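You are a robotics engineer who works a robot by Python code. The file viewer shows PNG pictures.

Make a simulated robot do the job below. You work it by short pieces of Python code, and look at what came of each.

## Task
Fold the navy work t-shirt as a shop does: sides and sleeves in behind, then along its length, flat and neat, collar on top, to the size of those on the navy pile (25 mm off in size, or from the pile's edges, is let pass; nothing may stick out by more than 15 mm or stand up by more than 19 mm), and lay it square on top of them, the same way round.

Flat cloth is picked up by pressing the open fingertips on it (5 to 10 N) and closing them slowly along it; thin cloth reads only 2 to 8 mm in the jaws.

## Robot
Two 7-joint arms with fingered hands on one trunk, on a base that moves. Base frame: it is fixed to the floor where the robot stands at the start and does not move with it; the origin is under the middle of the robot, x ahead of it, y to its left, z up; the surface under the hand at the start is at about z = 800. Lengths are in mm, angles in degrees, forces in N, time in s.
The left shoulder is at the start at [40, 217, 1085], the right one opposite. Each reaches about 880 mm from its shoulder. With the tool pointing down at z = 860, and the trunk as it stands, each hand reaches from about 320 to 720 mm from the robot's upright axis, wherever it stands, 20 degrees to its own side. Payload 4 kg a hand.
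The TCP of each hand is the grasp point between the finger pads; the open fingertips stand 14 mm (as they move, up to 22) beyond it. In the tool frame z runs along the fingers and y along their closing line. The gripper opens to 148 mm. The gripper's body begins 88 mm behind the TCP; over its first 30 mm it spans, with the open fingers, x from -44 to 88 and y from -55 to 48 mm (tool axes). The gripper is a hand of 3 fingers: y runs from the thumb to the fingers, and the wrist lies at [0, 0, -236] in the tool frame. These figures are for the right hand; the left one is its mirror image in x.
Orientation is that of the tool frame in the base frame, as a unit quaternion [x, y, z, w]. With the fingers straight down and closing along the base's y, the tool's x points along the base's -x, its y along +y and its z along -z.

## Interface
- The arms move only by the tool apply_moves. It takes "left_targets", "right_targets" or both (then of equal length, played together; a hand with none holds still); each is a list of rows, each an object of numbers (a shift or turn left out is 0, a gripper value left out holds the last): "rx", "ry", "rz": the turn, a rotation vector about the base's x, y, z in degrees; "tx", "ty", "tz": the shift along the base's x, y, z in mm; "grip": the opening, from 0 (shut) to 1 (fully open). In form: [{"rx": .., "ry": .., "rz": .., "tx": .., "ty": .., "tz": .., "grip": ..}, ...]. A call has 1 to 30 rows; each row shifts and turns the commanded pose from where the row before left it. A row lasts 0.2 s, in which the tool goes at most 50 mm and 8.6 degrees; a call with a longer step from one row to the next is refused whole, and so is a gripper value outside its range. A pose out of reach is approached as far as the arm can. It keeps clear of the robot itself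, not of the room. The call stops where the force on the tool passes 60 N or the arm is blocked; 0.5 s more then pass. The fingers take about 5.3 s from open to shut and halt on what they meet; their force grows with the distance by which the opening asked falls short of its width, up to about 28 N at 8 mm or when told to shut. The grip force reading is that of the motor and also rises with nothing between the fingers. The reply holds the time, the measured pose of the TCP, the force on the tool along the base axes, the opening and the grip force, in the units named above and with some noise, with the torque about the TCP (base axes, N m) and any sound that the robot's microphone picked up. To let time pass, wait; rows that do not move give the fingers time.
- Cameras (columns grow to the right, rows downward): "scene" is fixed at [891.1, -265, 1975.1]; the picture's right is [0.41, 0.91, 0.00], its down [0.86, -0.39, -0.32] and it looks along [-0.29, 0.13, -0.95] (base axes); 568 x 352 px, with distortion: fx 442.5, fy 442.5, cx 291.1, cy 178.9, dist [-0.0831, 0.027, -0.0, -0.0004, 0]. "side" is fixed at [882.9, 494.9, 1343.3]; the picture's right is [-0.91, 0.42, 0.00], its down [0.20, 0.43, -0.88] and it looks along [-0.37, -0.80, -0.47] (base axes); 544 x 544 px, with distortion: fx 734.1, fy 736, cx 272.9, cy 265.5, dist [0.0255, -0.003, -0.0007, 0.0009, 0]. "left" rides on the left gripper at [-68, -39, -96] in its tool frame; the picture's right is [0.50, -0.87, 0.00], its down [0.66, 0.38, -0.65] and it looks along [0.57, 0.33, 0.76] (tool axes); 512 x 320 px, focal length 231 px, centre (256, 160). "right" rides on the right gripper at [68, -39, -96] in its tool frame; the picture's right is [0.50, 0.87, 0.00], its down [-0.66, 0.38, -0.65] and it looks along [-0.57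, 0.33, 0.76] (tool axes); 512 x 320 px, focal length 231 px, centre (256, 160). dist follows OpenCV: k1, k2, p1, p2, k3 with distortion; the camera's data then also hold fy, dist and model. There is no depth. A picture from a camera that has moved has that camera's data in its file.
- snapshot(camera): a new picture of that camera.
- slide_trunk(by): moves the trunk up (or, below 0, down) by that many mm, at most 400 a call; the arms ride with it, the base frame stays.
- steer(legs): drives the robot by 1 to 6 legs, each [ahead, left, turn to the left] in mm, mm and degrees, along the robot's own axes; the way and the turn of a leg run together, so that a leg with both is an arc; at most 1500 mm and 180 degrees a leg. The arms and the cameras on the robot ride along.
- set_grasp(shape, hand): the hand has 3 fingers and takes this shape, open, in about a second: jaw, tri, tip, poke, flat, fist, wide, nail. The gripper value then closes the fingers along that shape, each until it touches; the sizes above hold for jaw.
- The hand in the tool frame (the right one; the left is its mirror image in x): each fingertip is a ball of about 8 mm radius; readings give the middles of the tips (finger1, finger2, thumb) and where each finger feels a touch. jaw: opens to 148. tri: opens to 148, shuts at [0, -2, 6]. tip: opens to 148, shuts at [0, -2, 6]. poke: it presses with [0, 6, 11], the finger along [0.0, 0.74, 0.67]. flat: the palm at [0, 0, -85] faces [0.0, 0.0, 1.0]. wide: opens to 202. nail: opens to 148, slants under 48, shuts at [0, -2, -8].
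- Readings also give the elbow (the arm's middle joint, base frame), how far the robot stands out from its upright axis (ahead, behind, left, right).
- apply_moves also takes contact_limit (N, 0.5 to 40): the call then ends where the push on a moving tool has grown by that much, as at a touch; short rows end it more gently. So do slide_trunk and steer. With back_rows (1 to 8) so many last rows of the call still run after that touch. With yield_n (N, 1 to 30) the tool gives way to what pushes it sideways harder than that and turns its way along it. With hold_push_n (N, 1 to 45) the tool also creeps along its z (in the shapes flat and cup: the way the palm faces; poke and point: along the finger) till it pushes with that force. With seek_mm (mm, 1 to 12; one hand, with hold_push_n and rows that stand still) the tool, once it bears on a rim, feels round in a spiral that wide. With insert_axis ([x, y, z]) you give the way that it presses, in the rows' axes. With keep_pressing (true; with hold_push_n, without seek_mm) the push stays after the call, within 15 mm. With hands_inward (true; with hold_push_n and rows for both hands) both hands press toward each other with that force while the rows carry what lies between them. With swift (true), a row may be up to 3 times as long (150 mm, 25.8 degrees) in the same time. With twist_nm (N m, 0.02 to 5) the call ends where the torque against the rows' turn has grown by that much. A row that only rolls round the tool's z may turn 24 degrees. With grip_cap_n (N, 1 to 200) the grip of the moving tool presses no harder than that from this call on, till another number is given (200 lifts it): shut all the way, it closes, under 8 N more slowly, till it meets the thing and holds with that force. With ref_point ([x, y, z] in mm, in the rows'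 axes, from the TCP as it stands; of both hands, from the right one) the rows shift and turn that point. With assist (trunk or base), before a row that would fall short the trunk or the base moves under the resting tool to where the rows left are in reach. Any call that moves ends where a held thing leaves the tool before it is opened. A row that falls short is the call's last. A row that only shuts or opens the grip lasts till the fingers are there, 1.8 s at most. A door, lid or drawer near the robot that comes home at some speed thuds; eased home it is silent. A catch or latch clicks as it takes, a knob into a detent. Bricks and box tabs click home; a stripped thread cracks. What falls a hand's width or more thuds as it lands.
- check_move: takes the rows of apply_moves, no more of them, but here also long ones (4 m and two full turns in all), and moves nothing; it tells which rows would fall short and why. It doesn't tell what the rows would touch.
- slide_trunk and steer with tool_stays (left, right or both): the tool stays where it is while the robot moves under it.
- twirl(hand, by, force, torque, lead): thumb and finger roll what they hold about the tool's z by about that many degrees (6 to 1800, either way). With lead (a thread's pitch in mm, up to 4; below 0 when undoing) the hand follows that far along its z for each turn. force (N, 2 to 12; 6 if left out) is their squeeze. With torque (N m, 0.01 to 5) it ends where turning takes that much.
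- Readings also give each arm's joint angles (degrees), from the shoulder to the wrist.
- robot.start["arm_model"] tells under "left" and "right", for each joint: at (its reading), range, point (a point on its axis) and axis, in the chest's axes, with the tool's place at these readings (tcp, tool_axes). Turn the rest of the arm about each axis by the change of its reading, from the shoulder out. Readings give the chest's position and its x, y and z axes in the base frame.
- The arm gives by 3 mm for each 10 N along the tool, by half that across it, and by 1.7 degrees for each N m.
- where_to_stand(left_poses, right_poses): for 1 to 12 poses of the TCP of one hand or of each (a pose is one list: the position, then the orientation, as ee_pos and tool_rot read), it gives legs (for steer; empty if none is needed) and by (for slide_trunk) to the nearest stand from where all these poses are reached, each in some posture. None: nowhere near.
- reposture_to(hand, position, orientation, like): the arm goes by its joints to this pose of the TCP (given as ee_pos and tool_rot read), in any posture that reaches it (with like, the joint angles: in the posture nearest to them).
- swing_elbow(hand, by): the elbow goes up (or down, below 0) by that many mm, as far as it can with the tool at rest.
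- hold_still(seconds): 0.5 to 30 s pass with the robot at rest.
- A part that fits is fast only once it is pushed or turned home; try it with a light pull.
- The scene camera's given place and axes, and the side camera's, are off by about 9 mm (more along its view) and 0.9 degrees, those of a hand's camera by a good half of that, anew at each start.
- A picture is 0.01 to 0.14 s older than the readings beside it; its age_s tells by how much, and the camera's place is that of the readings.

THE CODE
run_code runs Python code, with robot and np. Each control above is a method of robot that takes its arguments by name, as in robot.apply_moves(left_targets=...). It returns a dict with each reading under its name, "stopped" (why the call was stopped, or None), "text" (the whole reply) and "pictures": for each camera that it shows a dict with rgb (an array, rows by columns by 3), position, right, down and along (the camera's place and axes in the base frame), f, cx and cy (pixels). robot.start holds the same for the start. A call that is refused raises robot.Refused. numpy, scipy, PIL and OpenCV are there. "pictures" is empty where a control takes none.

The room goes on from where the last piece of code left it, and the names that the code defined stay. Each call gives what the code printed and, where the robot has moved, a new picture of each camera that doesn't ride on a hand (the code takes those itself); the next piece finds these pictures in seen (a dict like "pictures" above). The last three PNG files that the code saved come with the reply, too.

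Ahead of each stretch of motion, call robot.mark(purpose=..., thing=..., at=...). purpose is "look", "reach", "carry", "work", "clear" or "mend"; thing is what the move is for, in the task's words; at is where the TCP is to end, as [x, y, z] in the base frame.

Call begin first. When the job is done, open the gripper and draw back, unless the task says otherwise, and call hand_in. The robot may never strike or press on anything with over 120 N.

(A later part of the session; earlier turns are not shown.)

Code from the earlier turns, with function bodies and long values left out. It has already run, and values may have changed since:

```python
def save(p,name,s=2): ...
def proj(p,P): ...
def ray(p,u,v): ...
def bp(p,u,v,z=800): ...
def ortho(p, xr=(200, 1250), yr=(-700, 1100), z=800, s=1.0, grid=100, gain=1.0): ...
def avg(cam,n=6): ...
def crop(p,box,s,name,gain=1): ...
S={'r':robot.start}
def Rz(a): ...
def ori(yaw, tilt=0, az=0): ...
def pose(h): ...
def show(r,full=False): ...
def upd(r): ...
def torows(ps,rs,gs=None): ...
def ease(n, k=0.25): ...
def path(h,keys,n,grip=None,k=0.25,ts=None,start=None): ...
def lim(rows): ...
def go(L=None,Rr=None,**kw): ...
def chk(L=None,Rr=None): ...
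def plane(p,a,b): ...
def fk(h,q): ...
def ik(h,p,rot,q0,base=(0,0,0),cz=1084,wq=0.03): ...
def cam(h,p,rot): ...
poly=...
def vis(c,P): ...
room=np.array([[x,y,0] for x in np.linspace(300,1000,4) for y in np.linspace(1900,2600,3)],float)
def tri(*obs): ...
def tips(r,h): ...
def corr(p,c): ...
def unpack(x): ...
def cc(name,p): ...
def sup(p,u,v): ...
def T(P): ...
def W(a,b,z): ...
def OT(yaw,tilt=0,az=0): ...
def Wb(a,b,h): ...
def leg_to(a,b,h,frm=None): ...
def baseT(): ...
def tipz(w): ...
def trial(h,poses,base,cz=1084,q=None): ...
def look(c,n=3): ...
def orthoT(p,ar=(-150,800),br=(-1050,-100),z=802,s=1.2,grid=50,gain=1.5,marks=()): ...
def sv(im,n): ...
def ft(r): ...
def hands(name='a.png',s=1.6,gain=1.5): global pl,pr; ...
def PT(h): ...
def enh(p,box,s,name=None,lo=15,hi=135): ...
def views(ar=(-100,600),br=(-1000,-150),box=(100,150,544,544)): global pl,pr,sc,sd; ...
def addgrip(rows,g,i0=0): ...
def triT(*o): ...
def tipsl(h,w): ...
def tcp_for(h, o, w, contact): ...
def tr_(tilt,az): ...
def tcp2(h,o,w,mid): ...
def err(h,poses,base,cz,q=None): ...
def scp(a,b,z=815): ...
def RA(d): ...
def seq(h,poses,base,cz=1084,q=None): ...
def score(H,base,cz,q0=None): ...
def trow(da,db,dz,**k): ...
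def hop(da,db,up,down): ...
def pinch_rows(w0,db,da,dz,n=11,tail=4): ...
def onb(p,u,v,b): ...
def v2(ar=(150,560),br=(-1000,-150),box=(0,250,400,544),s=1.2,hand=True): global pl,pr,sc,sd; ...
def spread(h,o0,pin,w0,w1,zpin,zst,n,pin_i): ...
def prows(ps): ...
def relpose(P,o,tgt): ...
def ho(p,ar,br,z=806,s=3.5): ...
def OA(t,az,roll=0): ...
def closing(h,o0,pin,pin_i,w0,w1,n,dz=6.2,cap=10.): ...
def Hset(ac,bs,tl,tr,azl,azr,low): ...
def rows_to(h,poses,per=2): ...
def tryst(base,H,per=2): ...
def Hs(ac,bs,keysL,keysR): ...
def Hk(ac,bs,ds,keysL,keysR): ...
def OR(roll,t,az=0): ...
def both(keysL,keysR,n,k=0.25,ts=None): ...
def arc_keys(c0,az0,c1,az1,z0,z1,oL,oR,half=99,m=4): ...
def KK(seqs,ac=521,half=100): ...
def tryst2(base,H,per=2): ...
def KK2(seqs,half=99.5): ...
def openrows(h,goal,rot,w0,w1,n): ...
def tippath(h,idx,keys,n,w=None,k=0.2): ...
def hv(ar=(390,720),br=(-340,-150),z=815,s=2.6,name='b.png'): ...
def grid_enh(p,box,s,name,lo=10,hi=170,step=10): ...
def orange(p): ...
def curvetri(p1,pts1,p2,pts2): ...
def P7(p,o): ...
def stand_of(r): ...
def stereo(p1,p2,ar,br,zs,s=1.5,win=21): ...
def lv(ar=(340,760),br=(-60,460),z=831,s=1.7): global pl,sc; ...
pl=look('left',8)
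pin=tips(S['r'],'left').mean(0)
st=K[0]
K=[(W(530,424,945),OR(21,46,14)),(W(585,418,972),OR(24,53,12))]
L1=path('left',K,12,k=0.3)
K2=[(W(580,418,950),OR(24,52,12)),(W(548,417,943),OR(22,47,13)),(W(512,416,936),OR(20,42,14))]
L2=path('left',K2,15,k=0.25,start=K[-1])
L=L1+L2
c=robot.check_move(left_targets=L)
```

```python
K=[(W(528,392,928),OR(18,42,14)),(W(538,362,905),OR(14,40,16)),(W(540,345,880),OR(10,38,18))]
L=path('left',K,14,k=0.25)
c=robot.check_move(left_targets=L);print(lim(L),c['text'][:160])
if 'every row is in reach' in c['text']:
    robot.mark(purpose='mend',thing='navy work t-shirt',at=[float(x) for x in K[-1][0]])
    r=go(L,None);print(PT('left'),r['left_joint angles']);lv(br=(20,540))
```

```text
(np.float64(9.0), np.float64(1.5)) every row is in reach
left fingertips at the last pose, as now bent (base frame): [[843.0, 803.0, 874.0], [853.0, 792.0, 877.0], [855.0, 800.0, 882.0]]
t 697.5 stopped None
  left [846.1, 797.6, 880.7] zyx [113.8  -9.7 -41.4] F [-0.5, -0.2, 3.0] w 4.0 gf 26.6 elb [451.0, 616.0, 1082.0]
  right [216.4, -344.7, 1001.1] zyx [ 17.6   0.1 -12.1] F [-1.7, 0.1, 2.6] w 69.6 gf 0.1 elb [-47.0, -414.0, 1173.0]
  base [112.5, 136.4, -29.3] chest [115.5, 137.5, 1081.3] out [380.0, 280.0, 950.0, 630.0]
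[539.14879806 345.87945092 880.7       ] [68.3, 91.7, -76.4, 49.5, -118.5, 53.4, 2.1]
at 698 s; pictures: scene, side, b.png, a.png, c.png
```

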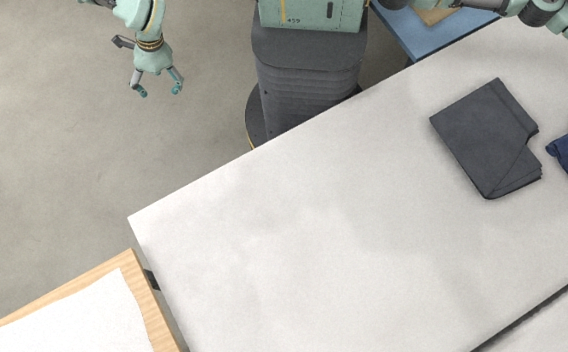

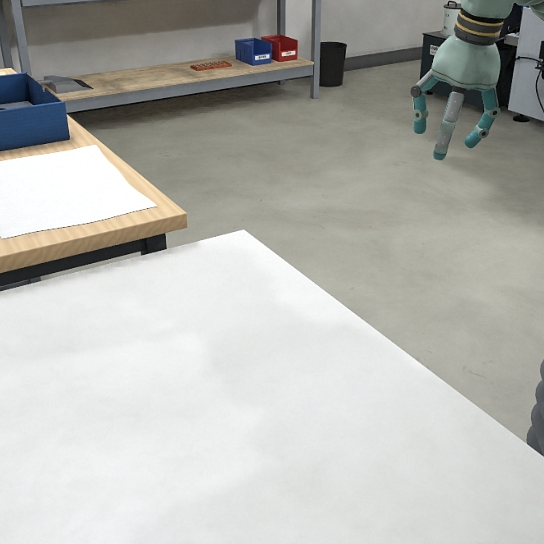

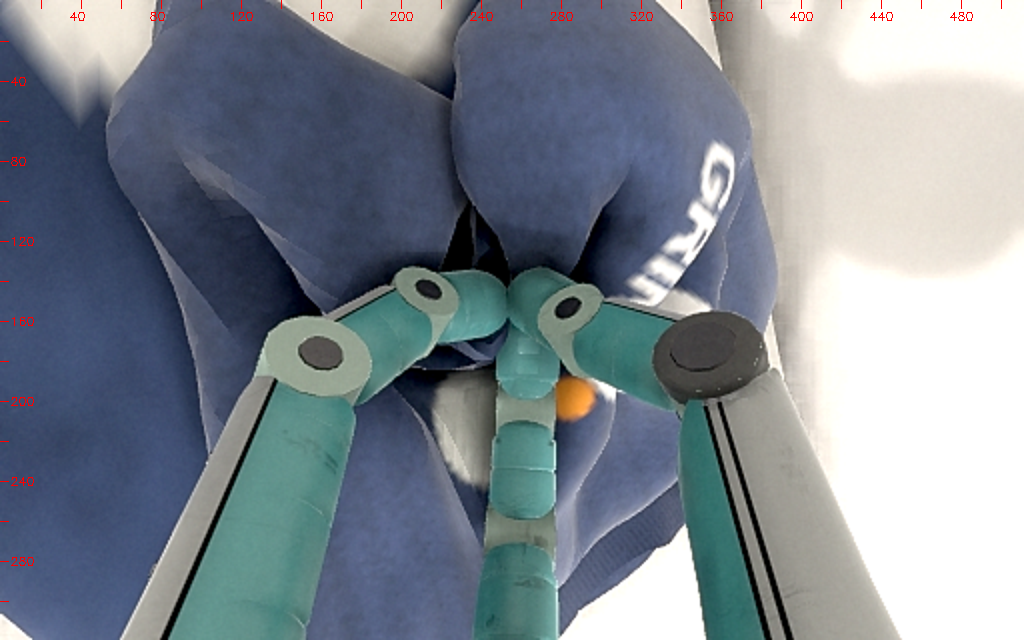

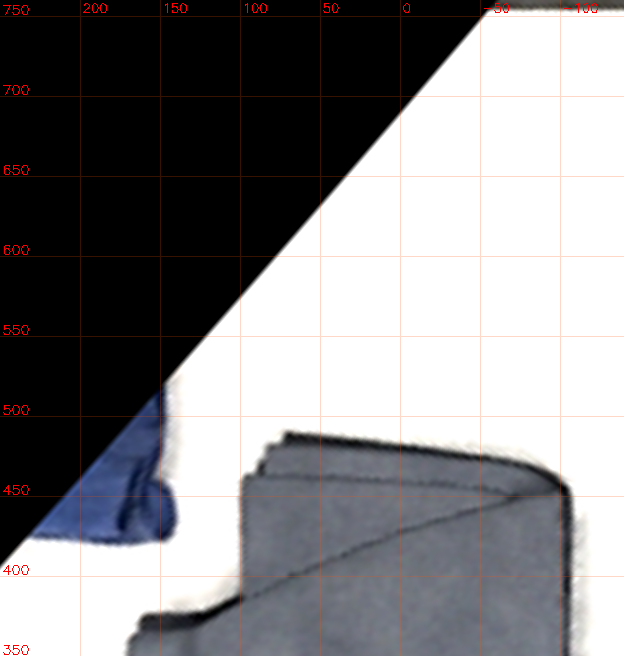

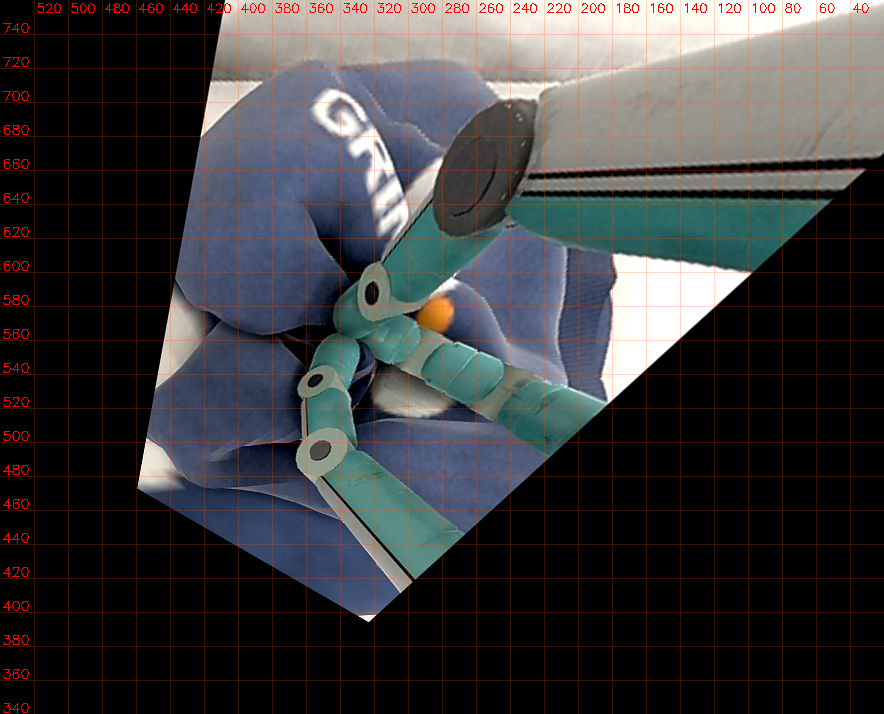

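```python
L0=[trow(0,0,1,grip=w/148) for w in (14,22,30,36)]
p0,o0=pose('left');st=(p0+np.array([0,0,4.]),o0)
K=[(W(530,360,935),OR(8,38,20)),(W(470,465,985),OA(42,36))]
L1=path('left',K,16,k=0.25,start=st)
for i,r_ in enumerate(L1): r_['grip']=min(36+5.5*max(0,i-2),110)/148
L=L0+L1
c=robot.check_move(left_targets=L);print(lim(L),c['text'][:160])
if 'every row is in reach' in c['text']:
    robot.mark(purpose='clear',thing='navy work t-shirt',at=[float(x) for x in K[-1][0]])
    r=go(L,None);print(PT('left'),r['left_joint angles']);lv(br=(100,620),z=845);plk1=pl;print(T(np.array(pl['position'])))
```

```text
(np.float64(16.8), np.float64(1.9)) every row is in reach
left fingertips at the last pose, as now bent (base frame): [[762.0, 913.0, 978.0], [774.0, 905.0, 983.0], [773.0, 915.0, 986.0]]
t 702.2 stopped None
  left [766.8, 908.6, 984.3] zyx [131.6   0.2 -41.9] F [0.5, -1.6, 0.8] w 106.3 gf 0.0 elb [449.0, 617.0, 1101.0]
  right [216.6, -344.6, 1001.2] zyx [ 17.6   0.1 -12.1] F [-2.3, -0.2, 3.1] w 69.6 gf 0.1 elb [-47.0, -414.0, 1172.0]
  base [112.5, 136.4, -29.3] chest [115.8, 137.8, 1081.3] out [380.0, 280.0, 1050.0, 630.0]
[471.00246775 464.05545384 984.3       ] [82.3, 91.1, -46.5, 28.1, -145.9, 75.8, -17.7]
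[ 403.44263056  502.37337855 1080.98826737]
at 702 s; pictures: scene, side, b.png, a.png, c.png
```

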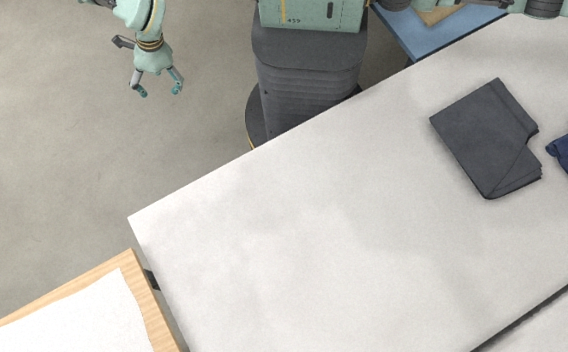

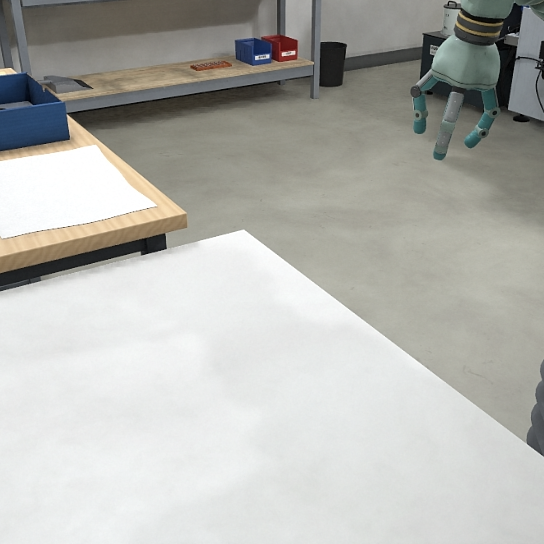

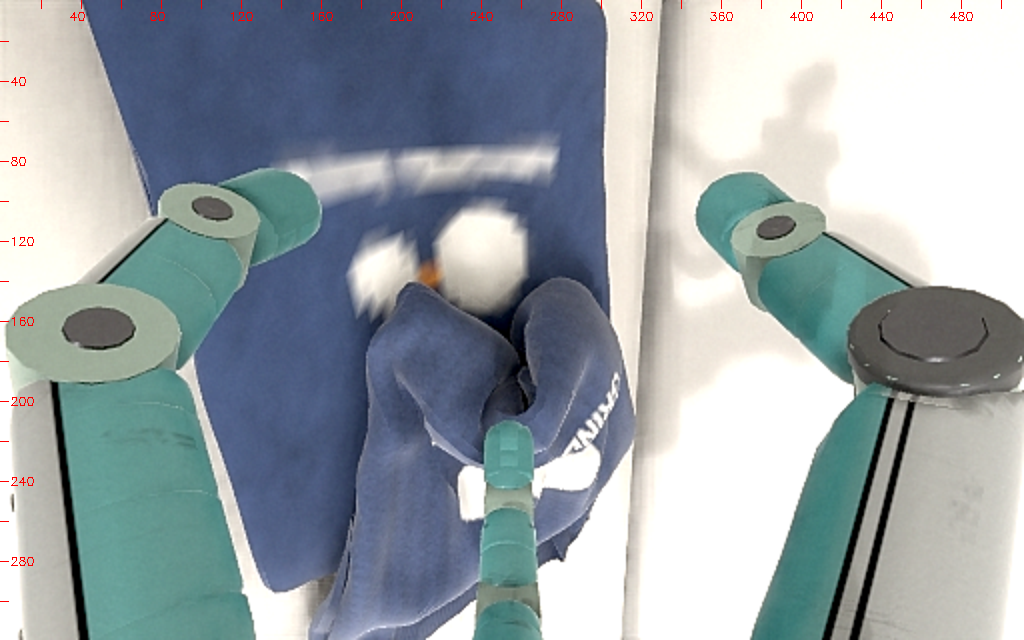

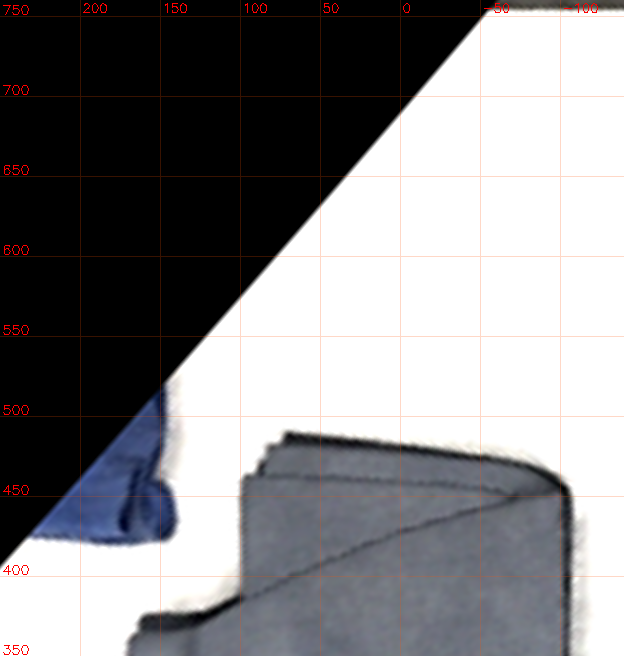

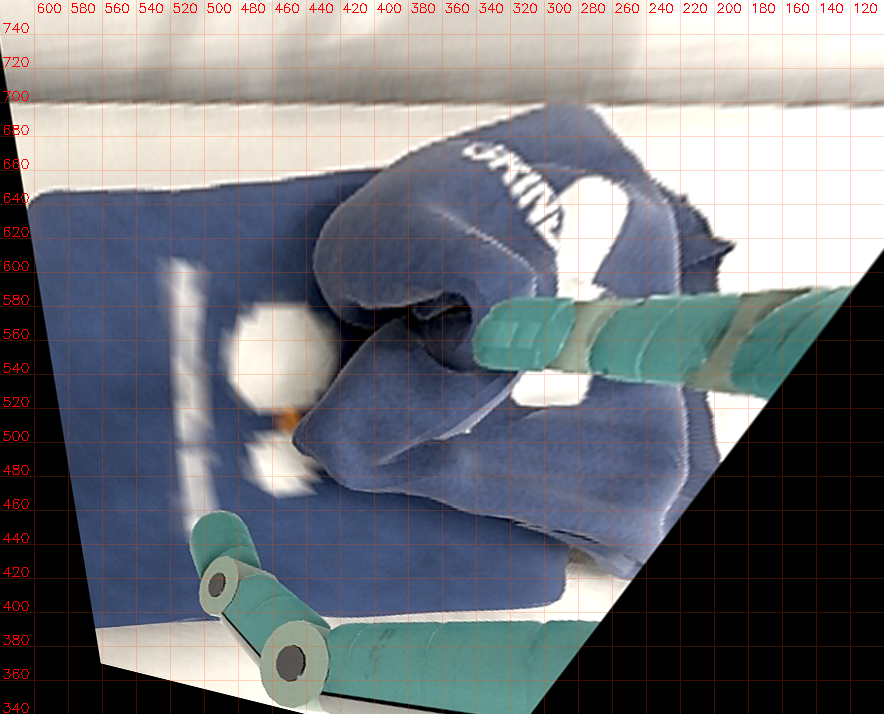

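```python
print(poly if 'poly' in globals() else None); print(room)
x,y,t=S['r']['robot x, y, heading']
def rel(X): return Rz(-t).apply(np.array(X)-np.array([x,y,0])).round(0)
sc=look('scene',4)
for z in (915,935,955):
    print(z,[rel(bp(sc,u,v,z))[:2].tolist() for u,v in [(260,26),(358,32),(251,36),(366,38),(281,67),(335,70)]])
print('blue corner',T(bp(sc,415,59,797)).round(0),T(bp(sc,375,6,797)).round(0),'tan',T(bp(sc,428,27,805)).round(0))
grid_enh(sc,(340,0,568,110),4.5,'a.png',hi=220)
sd=look('side',2);pr=look('right',2)
print(S['r']['text'][-700:])
```

```text
[(240, 224), (268, 224), (274, 320), (234, 320)]
[[ 300.         1900.            0.        ]
 [ 300.         2250.            0.        ]
 [ 300.         2600.            0.        ]
 [ 533.33333333 1900.            0.        ]
 [ 533.33333333 2250.            0.        ]
 [ 533.33333333 2600.            0.        ]
 [ 766.66666667 1900.            0.        ]
 [ 766.66666667 2250.            0.        ]
 [ 766.66666667 2600.            0.        ]
 [1000.         1900.            0.        ]
 [1000.         2250.            0.        ]
 [1000.         2600.            0.        ]]
915 [[66.0, -144.0], [65.0, 139.0], [102.0, -166.0], [84.0, 163.0], [199.0, -70.0], [197.0, 80.0]]
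935 [[81.0, -141.0], [80.0, 137.0], [117.0, -162.0], [99.0, 160.0], [212.0, -68.0], [210.0, 79.0]]
955 [[96.0, -137.0], [96.0, 135.0], [131.0, -158.0], [114.0, 158.0], [225.0, -66.0], [223.0, 78.0]]
blue corner [-16.  -3. 797.] [-248.    3.  797.] tan [-89.  99. 805.]
2]
right_tool_rot: [-0.152, 0.983, -0.104, 0.015]
right_contact_force: [-2.3, -0.2, 3.1]
right_wrist_torque: [0.14, -0.25, 0.1]
right_gripper_width: 69.6
right_finger_force: 0.1
right_shape: jaw
right_fingertips: [[37.0, 20.6, 5.8], [-37.2, 22.0, 5.8], [0.7, -43.7, 5.5]]
right_joint angles: [139.9, 74.0, -111.9, 134.5, -119.9, 127.9, 55.4]
right_elbow: [-47.0, -414.0, 1172.0]
left joints allow a turn about the tool's z of: [150.0, -190.0]
trunk travel left (down, up): [-252.0, 254.0]
robot x, y, heading: [112.5, 136.4, -29.3]
stands out: [380.0, 280.0, 1050.0, 630.0]
chest position: [115.8, 137.8, 1081.3]
chest axes: [[0.8716, -0.4903, -0.0021], [0.4903, 0.8716, -0.0012], [0.0024, 0.0, 1.0]]
at 702 s; pictures: a.png
```

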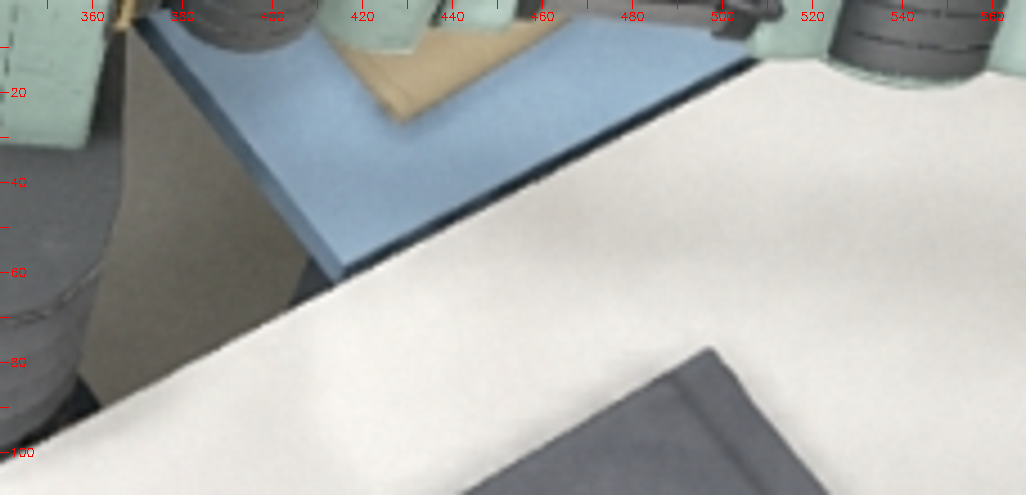

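```python
L=path('left',[(W(440,432,955),OA(48,40))],7,grip=70/148)
c=robot.check_move(left_targets=L);print(lim(L),c['text'][:100])
if 'every row is in reach' in c['text']:
    robot.mark(purpose='reach',thing='navy work t-shirt',at=[float(x) for x in W(500,435,845)])
    r=go(L,None)
    plk2=look('left',4)
    r=upd(robot.slide_trunk(by=-188,tool_stays='left'));show(r);print(PT('left'),r['left_joint angles'],T(np.array(r['left_elbow'])))
    pr=look('right',4);sc=look('scene',3)
    grid_enh(pr,(0,0,512,320),2.1,'b.png',lo=10,hi=230,step=20)
    grid_enh(sc,(220,0,568,200),3,'a.png',hi=220,step=20)
    grid_enh(plk2,(100,40,400,320),3.3,'c.png',hi=170,step=10);print(T(np.array(pr['position'])))
```

```text
(np.float64(9.1), np.float64(1.2)) every row is in reach
left fingertips at the last pose, as now bent (base frame): [[690.0, 900.0, 92
t 704.2 stopped None
  left [738.9, 874.1, 954.7] zyx [135.6  -0.3 -48.1] F [-0.1, -1.1, 0.7] w 69.0 gf 0.0 elb [349.0, 660.0, 1110.0]
  right [216.7, -344.5, 1001.2] zyx [ 17.6   0.1 -12.1] F [-1.9, -0.2, 3.0] w 69.6 gf 0.1 elb [-47.0, -414.0, 1173.0]
  base [112.5, 136.4, -29.3] chest [115.4, 137.9, 1082.0] out [380.0, 280.0, 990.0, 630.0]
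t 707.5 stopped None
  left [738.4, 874.2, 955.8] zyx [135.5  -0.3 -48. ] F [0.2, -1.1, 0.7] w 69.3 gf 0.0 elb [392.0, 632.0, 991.0]
  right [215.7, -344.7, 812.8] zyx [ 17.6   0.2 -12. ] F [-1.5, 0.4, 3.6] w 69.6 gf 0.1 elb [-47.0, -414.0, 983.0]
  base [112.5, 136.4, -29.3] chest [115.1, 137.7, 892.9] out [380.0, 280.0, 990.0, 630.0]
[439.39620239 432.57587331 955.8       ] [37.9, 107.3, -14.9, 48.9, -139.7, 86.4, -2.5] [ 71.11396222 225.15844016 991.        ]
[-254.33667122 -759.81465825  900.06159926]
at 708 s; pictures: scene, side, b.png, a.png, c.png
```

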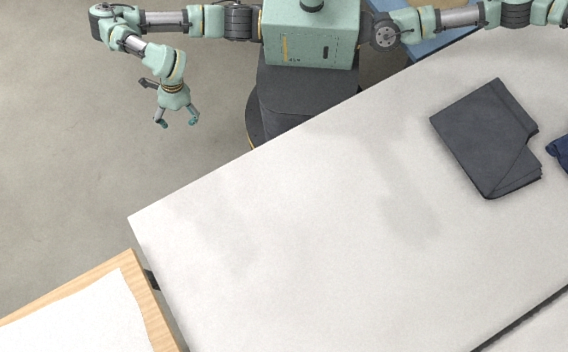

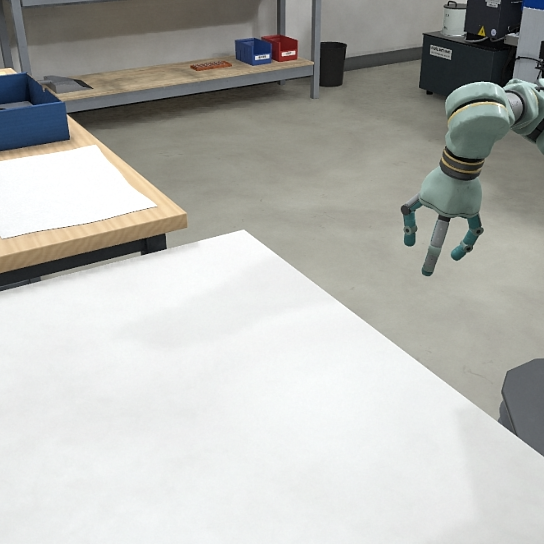

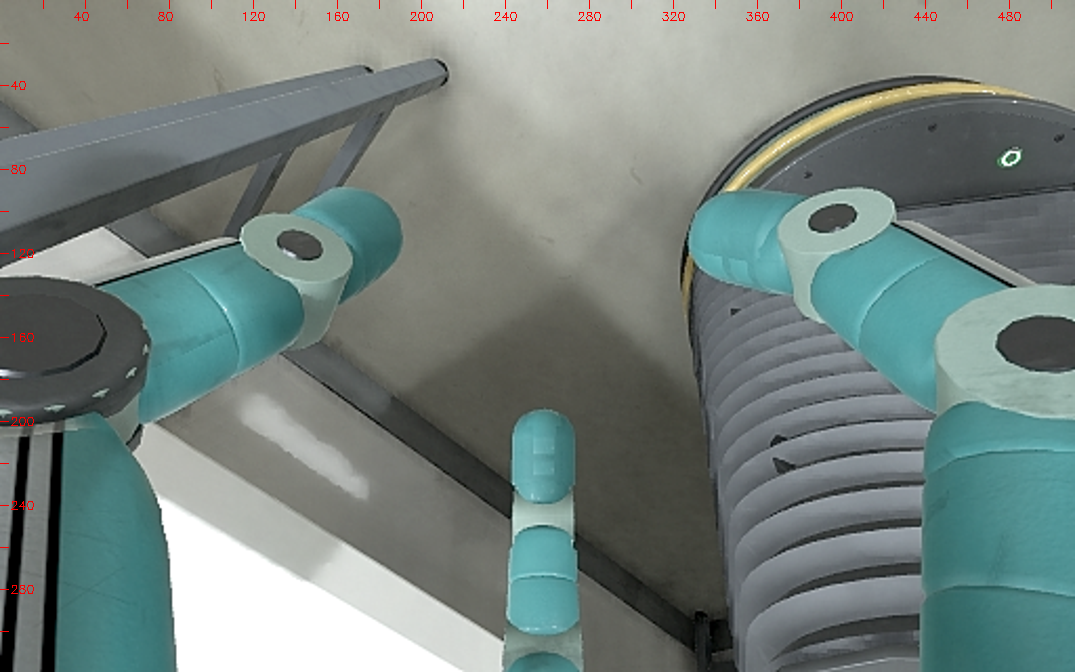

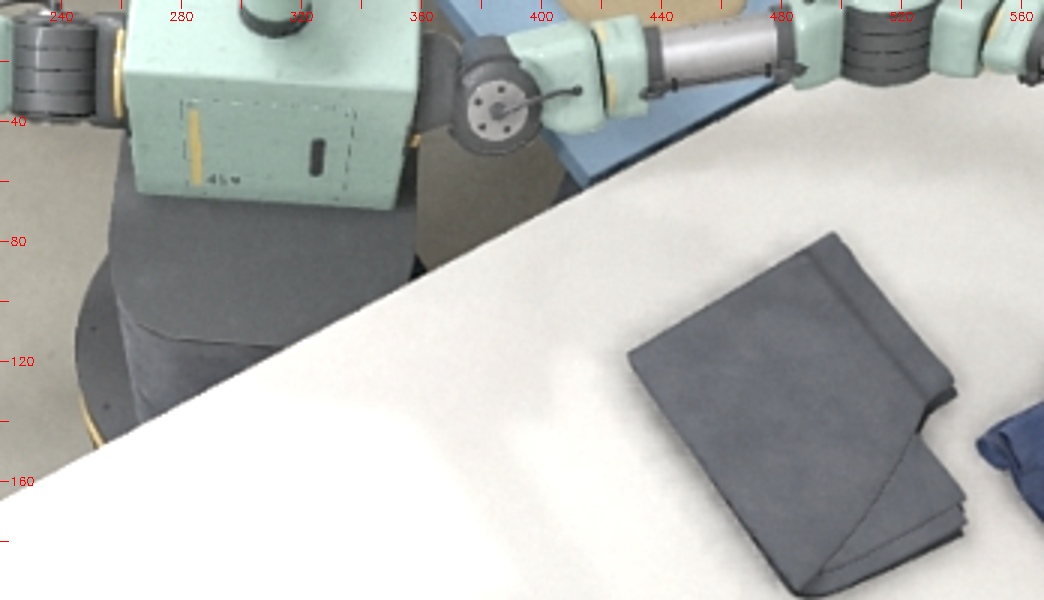

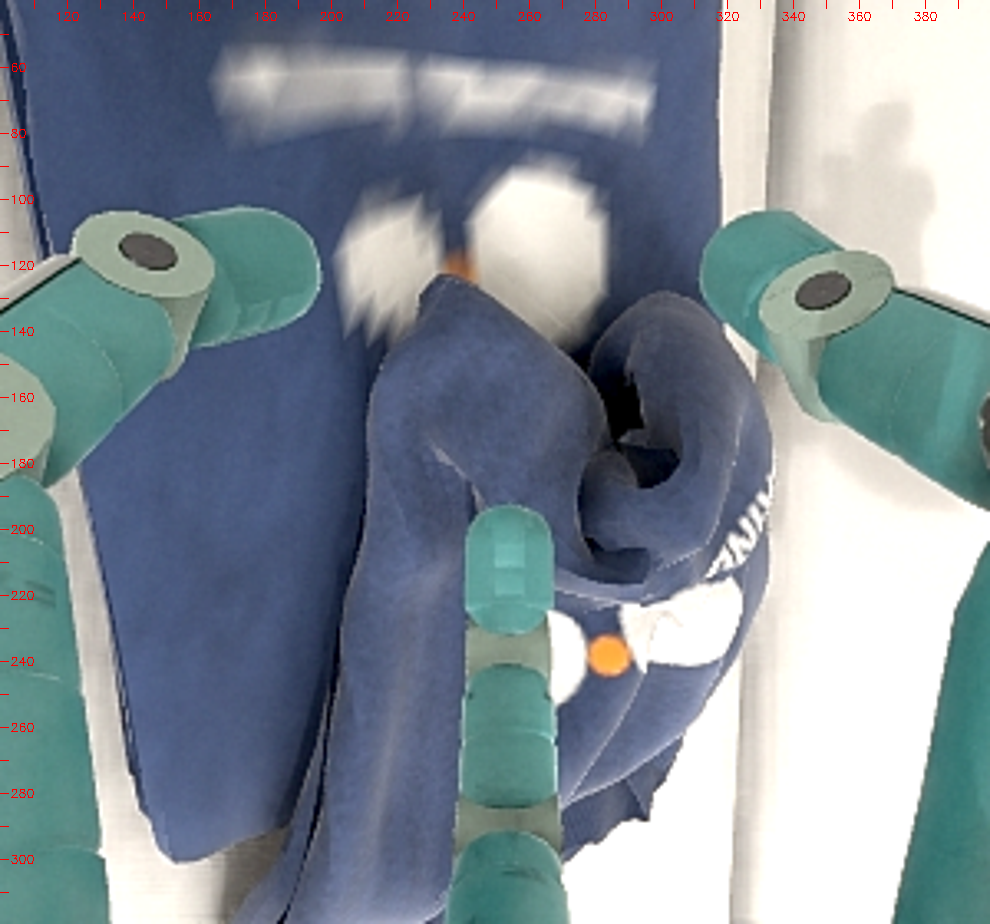

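```python
def on_a(p,u,v,a0):
    o=T(np.array(p['position']));d=T(np.array(p['position'])+100*ray(p,u,v))-o;return (o+d*(a0-o[0])/d[0]).round(0)
for uv in [(80,238),(160,300),(72,201),(160,256),(238,305)]: print(uv,on_a(pr,*uv,0))
for (u0,v0),(u1,v1) in [((260,26),(264.5,63.5)),((358,32),(350,69.5)),((281,67),(283,113))]:
    best=min(((np.linalg.norm((bp(sc,u0,v0,z+189)-bp(sc,u1,v1,z))[:2]),z) for z in range(700,820)));print(best,rel(bp(sc,u1,v1,best[1])))
sd=look('side',3)
grid_enh(sd,(444,330,544,470),6,'b.png',hi=240)
grid_enh(sc,(340,0,460,80),8,'a.png',hi=220)
print('shoulder top centre',[T(bp(sc,385,36,z)).round(0) for z in (930,950,970)])
print('right shoulder housing ends',[[rel(bp(sc,u,v,893)) for u,v in [(237,8),(237,40),(225,22),(252,22)]]])
```

```text
(80, 238) [   0. -773.  797.]
(160, 300) [   0. -678.  809.]
(72, 201) [   0. -802.  773.]
(160, 256) [   0. -700.  773.]
(238, 305) [   0. -586.  773.]
(np.float64(0.795853391631633), 753) [  86. -140.  753.]
(np.float64(1.7050722739157567), 771) [ 99. 133. 771.]
(np.float64(33.68158477146031), 819) [292. -59. 819.]
shoulder top centre [array([ -64., -113.,  930.]), array([ -53., -124.,  950.]), array([ -43., -136.,  970.])]
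right shoulder housing ends [[array([ -12., -224.,  893.]), array([ 103., -209.,  893.]), array([  41., -253.,  893.]), array([  36., -173.,  893.])]]
at 708 s; pictures: b.png, a.png
```

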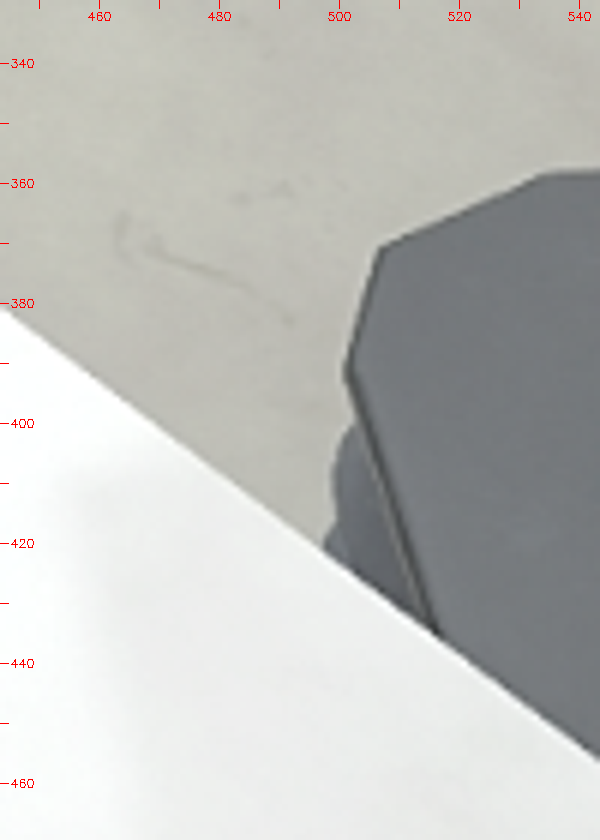

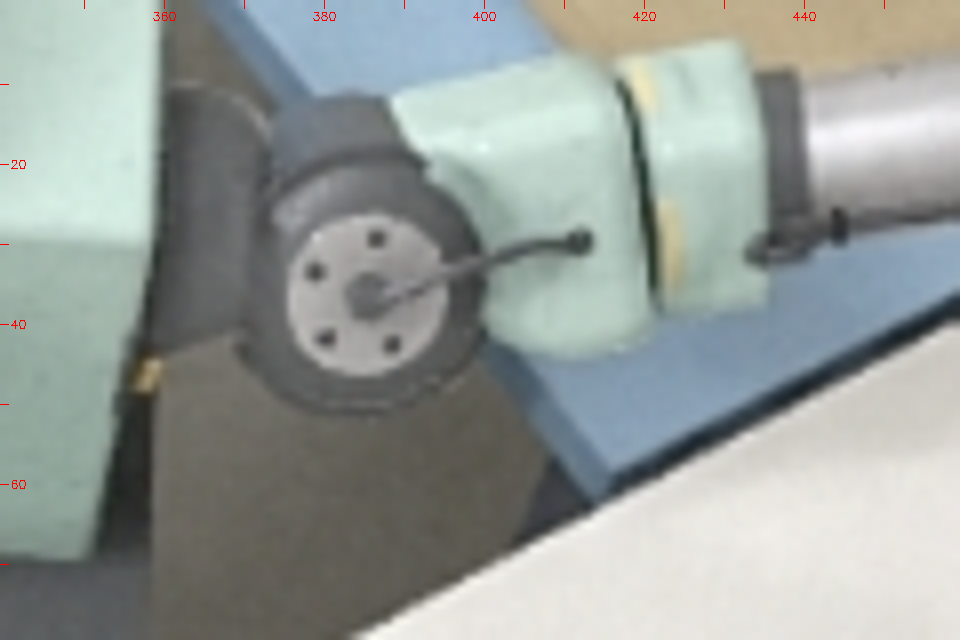

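```python
sc=look('scene',8)
grid_enh(sc,(245,50,345,135),10,'a.png',lo=40,hi=150)
for uv in [(502,391),(507,371),(534,359)]:
    print(uv,[(z,np.round(np.array(proj(sc,bp(sd,*uv,z))).ravel()[:2],1).tolist(),rel(bp(sd,*uv,z))[:2].tolist()) for z in (745,760,775)])
```

```text
(502, 391) [(745, [270.1, 113.5], [260.0, -105.0]), (760, [276.1, 113.5], [266.0, -85.0]), (775, [282.2, 113.4], [272.0, -65.0])]
(507, 371) [(745, [256.3, 108.0], [244.0, -150.0]), (760, [262.4, 108.0], [250.0, -129.0]), (775, [268.7, 108.1], [257.0, -108.0])]
(534, 359) [(745, [248.0, 95.2], [201.0, -181.0]), (760, [254.2, 95.4], [208.0, -159.0]), (775, [260.5, 95.6], [216.0, -137.0])]
at 708 s; pictures: a.png
```

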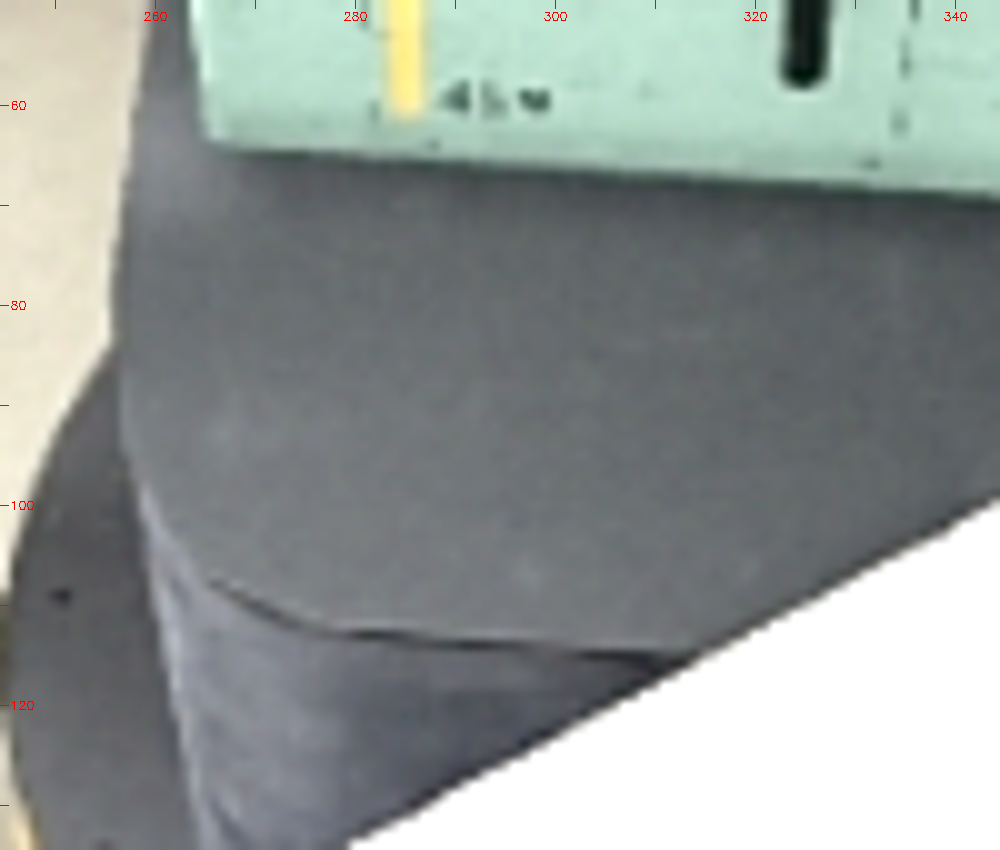

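```python
robot.mark(purpose='reach',thing='navy work t-shirt',at=[float(x) for x in W(500,435,845)])
lg=leg_to(-181,-233,-32);print(lg)
r=upd(robot.steer(legs=[lg],tool_stays='left'));show(r);print(baseT(),PT('left'),r['left_joint angles'],T(np.array(r['left_elbow'])))
print([l for l in r['text'].split('\n') if 'sound' in l or 'stop' in l or 'bump' in l])
lv(br=(100,620),z=845);plk3=pl
```

```text
[57.5338011596982, 47.52599241900492, 2.8726109442915124]
t 710.0 stopped None
  left [737.7, 874.7, 955.1] zyx [135.8  -0.4 -47.9] F [-0.2, -0.7, 0.5] w 69.3 gf 0.1 elb [376.0, 678.0, 986.0]
  right [314.1, -324.1, 812.4] zyx [ 20.5   0.1 -12.1] F [-1.6, 0.0, 2.4] w 69.6 gf 0.2 elb [55.0, -408.0, 984.0]
  base [185.7, 149.7, -26.5] chest [187.9, 152.4, 892.9] out [380.0, 280.0, 940.0, 630.0]
[-181.  -234.8  -32.1] [438.74806421 433.14148528 955.1       ] [58.3, 114.7, -36.1, 71.5, -139.2, 91.8, 5.3] [ 59.65650776 272.49475537 986.        ]
[]
at 710 s; pictures: scene, side, b.png, a.png, c.png
```

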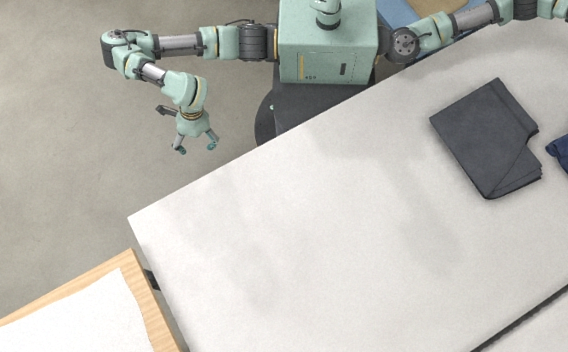

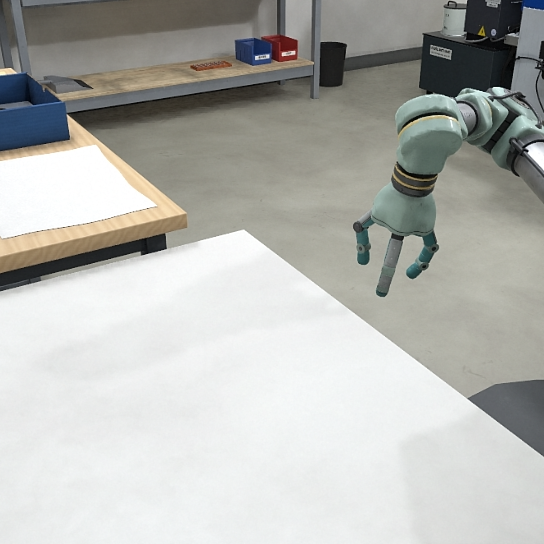

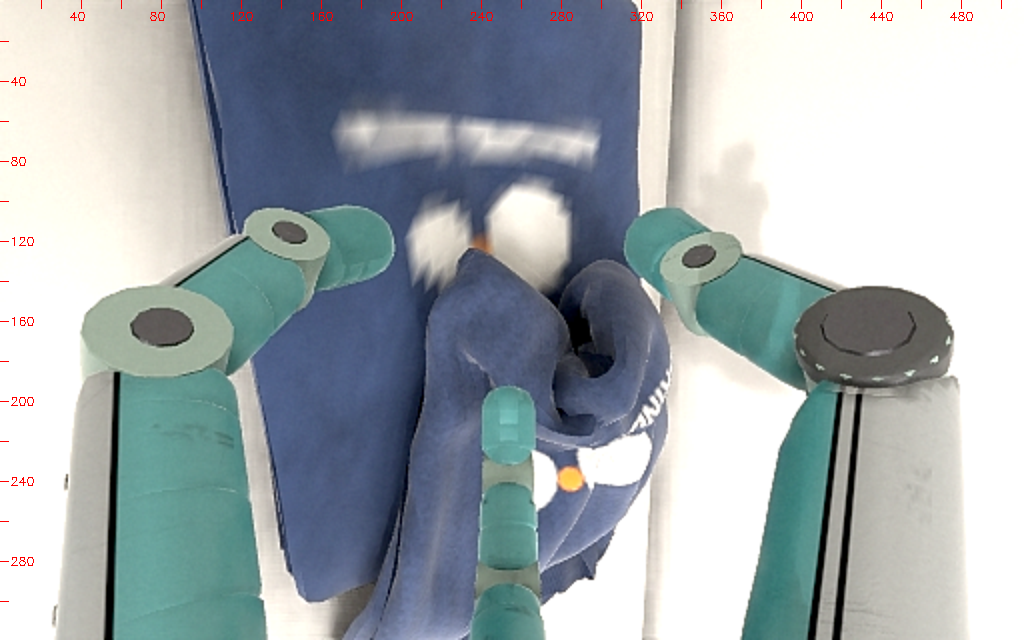

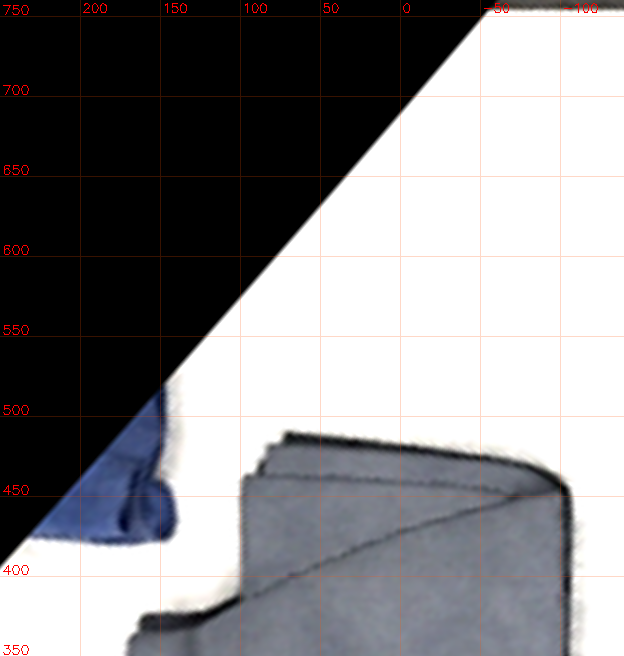

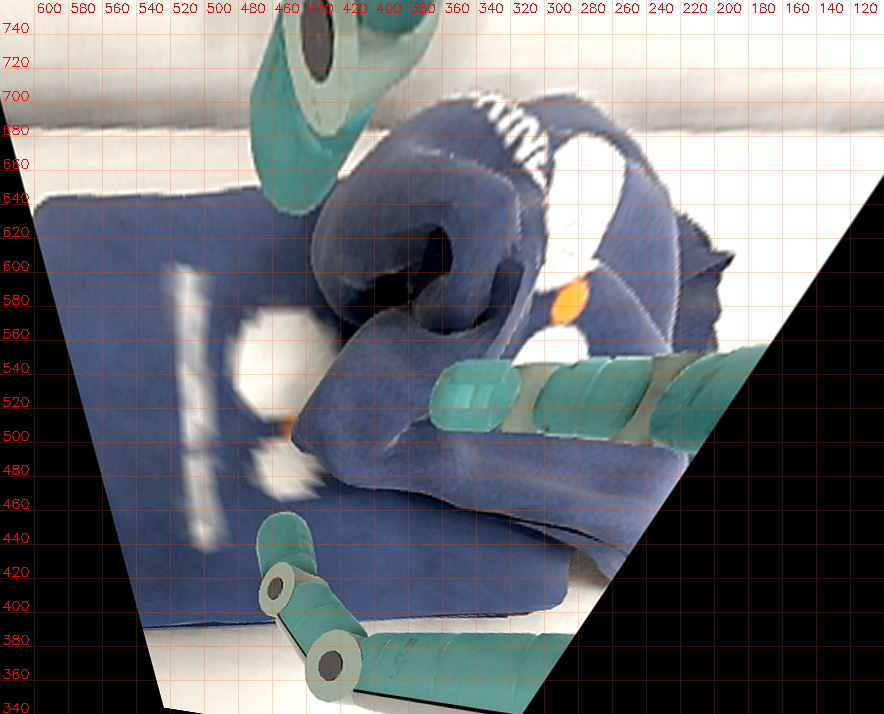

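```python
print('tip',triT((plk1,205,141),(plk3,235,124)),'side',triT((plk1,183,175),(plk3,211,168)),'far front',triT((plk1,280,139),(plk3,303,129)))
print('pile dot',triT((plk1,214,136),(plk3,239,121)))
oC=OA(34,60)
def ptest(keys,n=10):
    L=path('left',keys,n);c=robot.check_move(left_targets=L);return c['text'].split('\n')[0][:170]
g=tcp2('left',oC,69,W(500,418,836))
print([T(g+oC.apply(t)).round(0) for t in tipsl('left',69)])
print(ptest([(g+np.array([0,0,40]),oC),(g,oC),(W(502,420,846),oC),(W(470,432,870),OA(32,75)),(W(424,438,855),OA(30,90))],20))
sv(ho(plk3,(420,640),(320,500),z=850,s=4.5),'a.png');sv(ho(plk1,(420,640),(320,500),z=850,s=4.5),'b.png')
```

```text
tip (array([499.4, 449.3, 848.5]), [0.1, 0.1]) side (array([480.3, 404.4, 824.1]), [3.6, 3.6]) far front (array([597.5, 439.6, 858.8]), [0.3, 0.3])
pile dot (array([517.1, 450.9, 832.3]), [1.0, 1.0])
[array([468., 436., 844.]), array([532., 400., 844.]), array([526., 464., 880.])]
every row is in reach
at 710 s; pictures: scene, side, a.png, b.png
```

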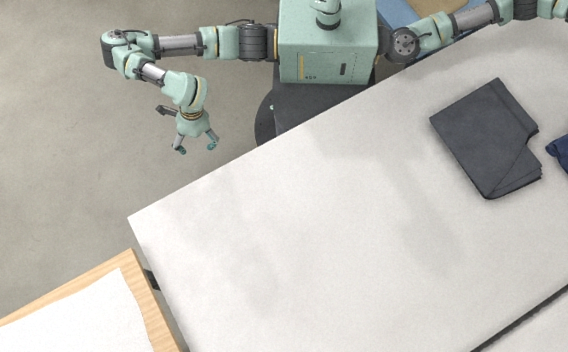

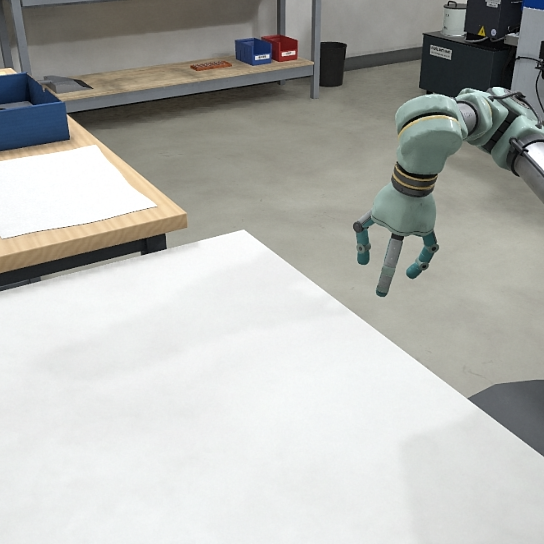

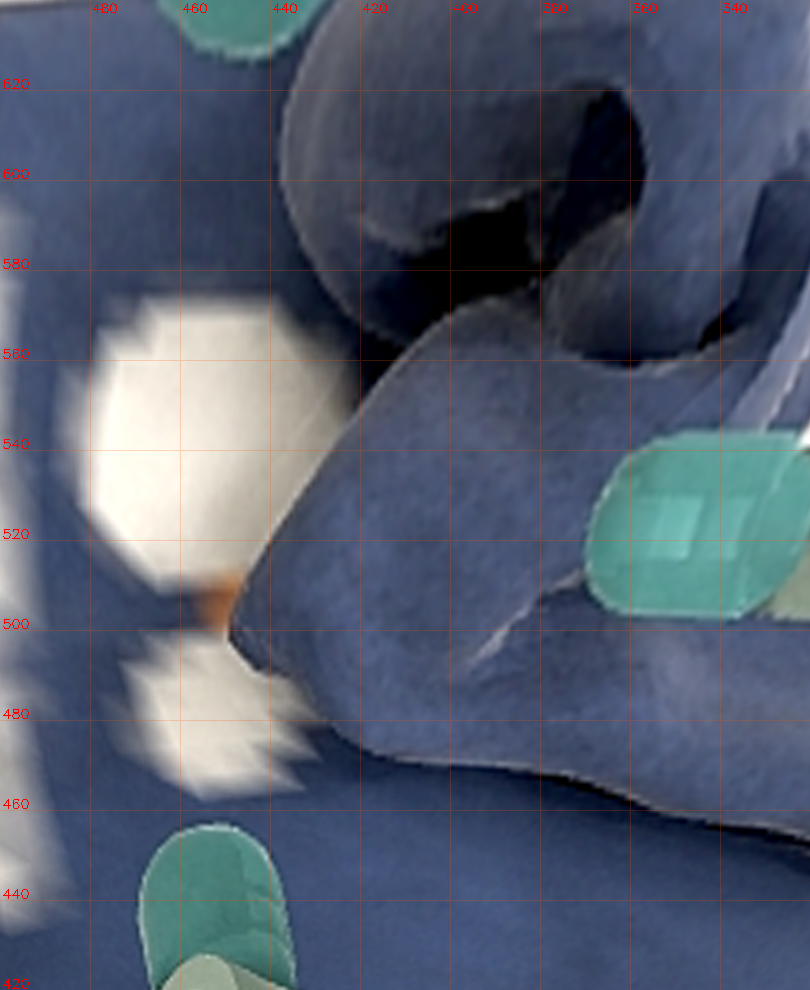

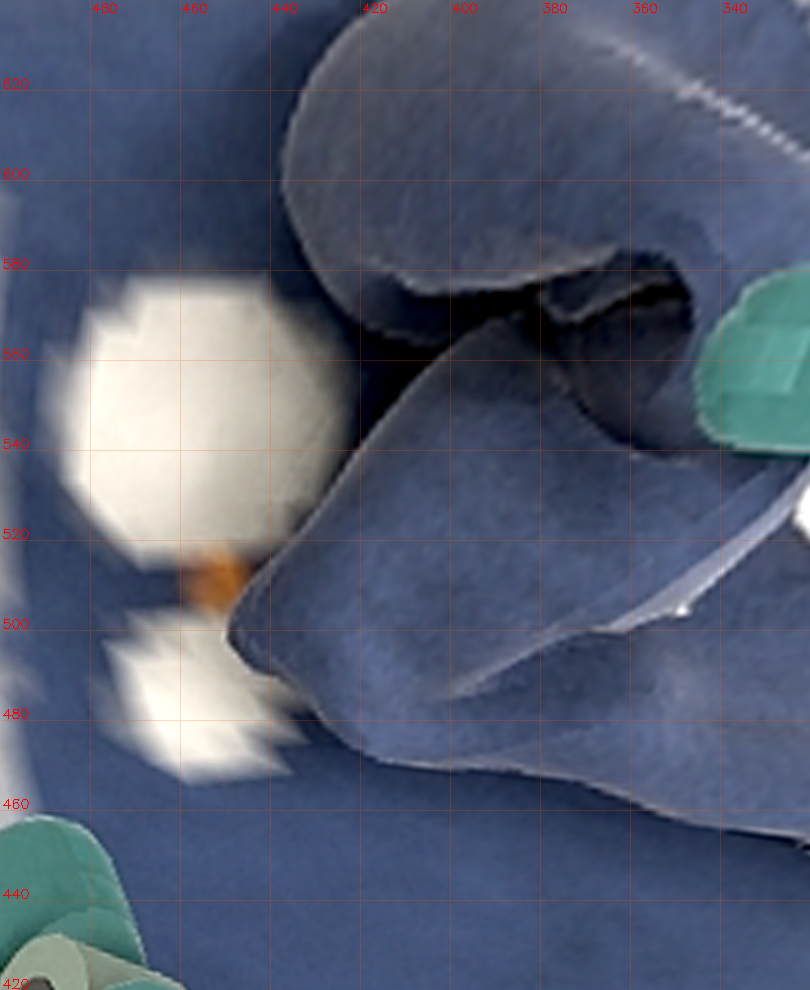

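```python
oC=OA(34,62)
pS=closing('left',oC,(521,401),1,69,10,13,dz=7.,cap=10.)
g=pS[0][0]+np.array([0,0,33.])
print([T(g+pS[0][1].apply(t)).round(0) for t in tipsl('left',69)])
L=path('left',[(g+np.array([0,0,45]),pS[0][1]),(g,pS[0][1])],15,k=0.35)
c=robot.check_move(left_targets=L);print(lim(L),c['text'][:100])
if 'every row is in reach' in c['text']:
    robot.mark(purpose='reach',thing='navy work t-shirt',at=[float(x) for x in g])
    r=go(L+[trow(0,0,0)]*2,None)
    print([T(p).round(1) for p in tips(S['r'],'left')],r.get('left_mean force'),T(np.array(r['left_elbow'])))
    pl=look('left',3);grid_enh(pl,(0,0,512,320),2,'b.png',hi=170,step=20)
```

```text
[array([456., 435., 842.]), array([521., 401., 849.]), array([510., 466., 881.])]
(np.float64(12.7), np.float64(3.1)) every row is in reach
left fingertips at the last pose, as now bent (base frame): [[754.0, 879.0, 84
t 714.0 stopped None
  left [792.1, 877.6, 868.5] zyx [157.7   5.9 -34.3] F [0.8, -0.8, 10.6] w 68.6 gf 0.0 elb [483.0, 644.0, 982.0]
  right [313.1, -325.1, 811.8] zyx [ 20.5  -0.  -12. ] F [-1.8, -0.6, 2.8] w 69.6 gf 0.1 elb [55.0, -408.0, 983.0]
  base [185.7, 149.7, -26.5] chest [187.2, 151.3, 892.9] out [380.0, 280.0, 970.0, 630.0]
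[array([455.5, 434.9, 848.3]), array([522.1, 402.6, 856.3]), array([510.5, 466.5, 887.4])] [0.44, -1.54, 9.33] [162.84917588 228.26497754 982.        ]
at 714 s; pictures: scene, side, b.png
```

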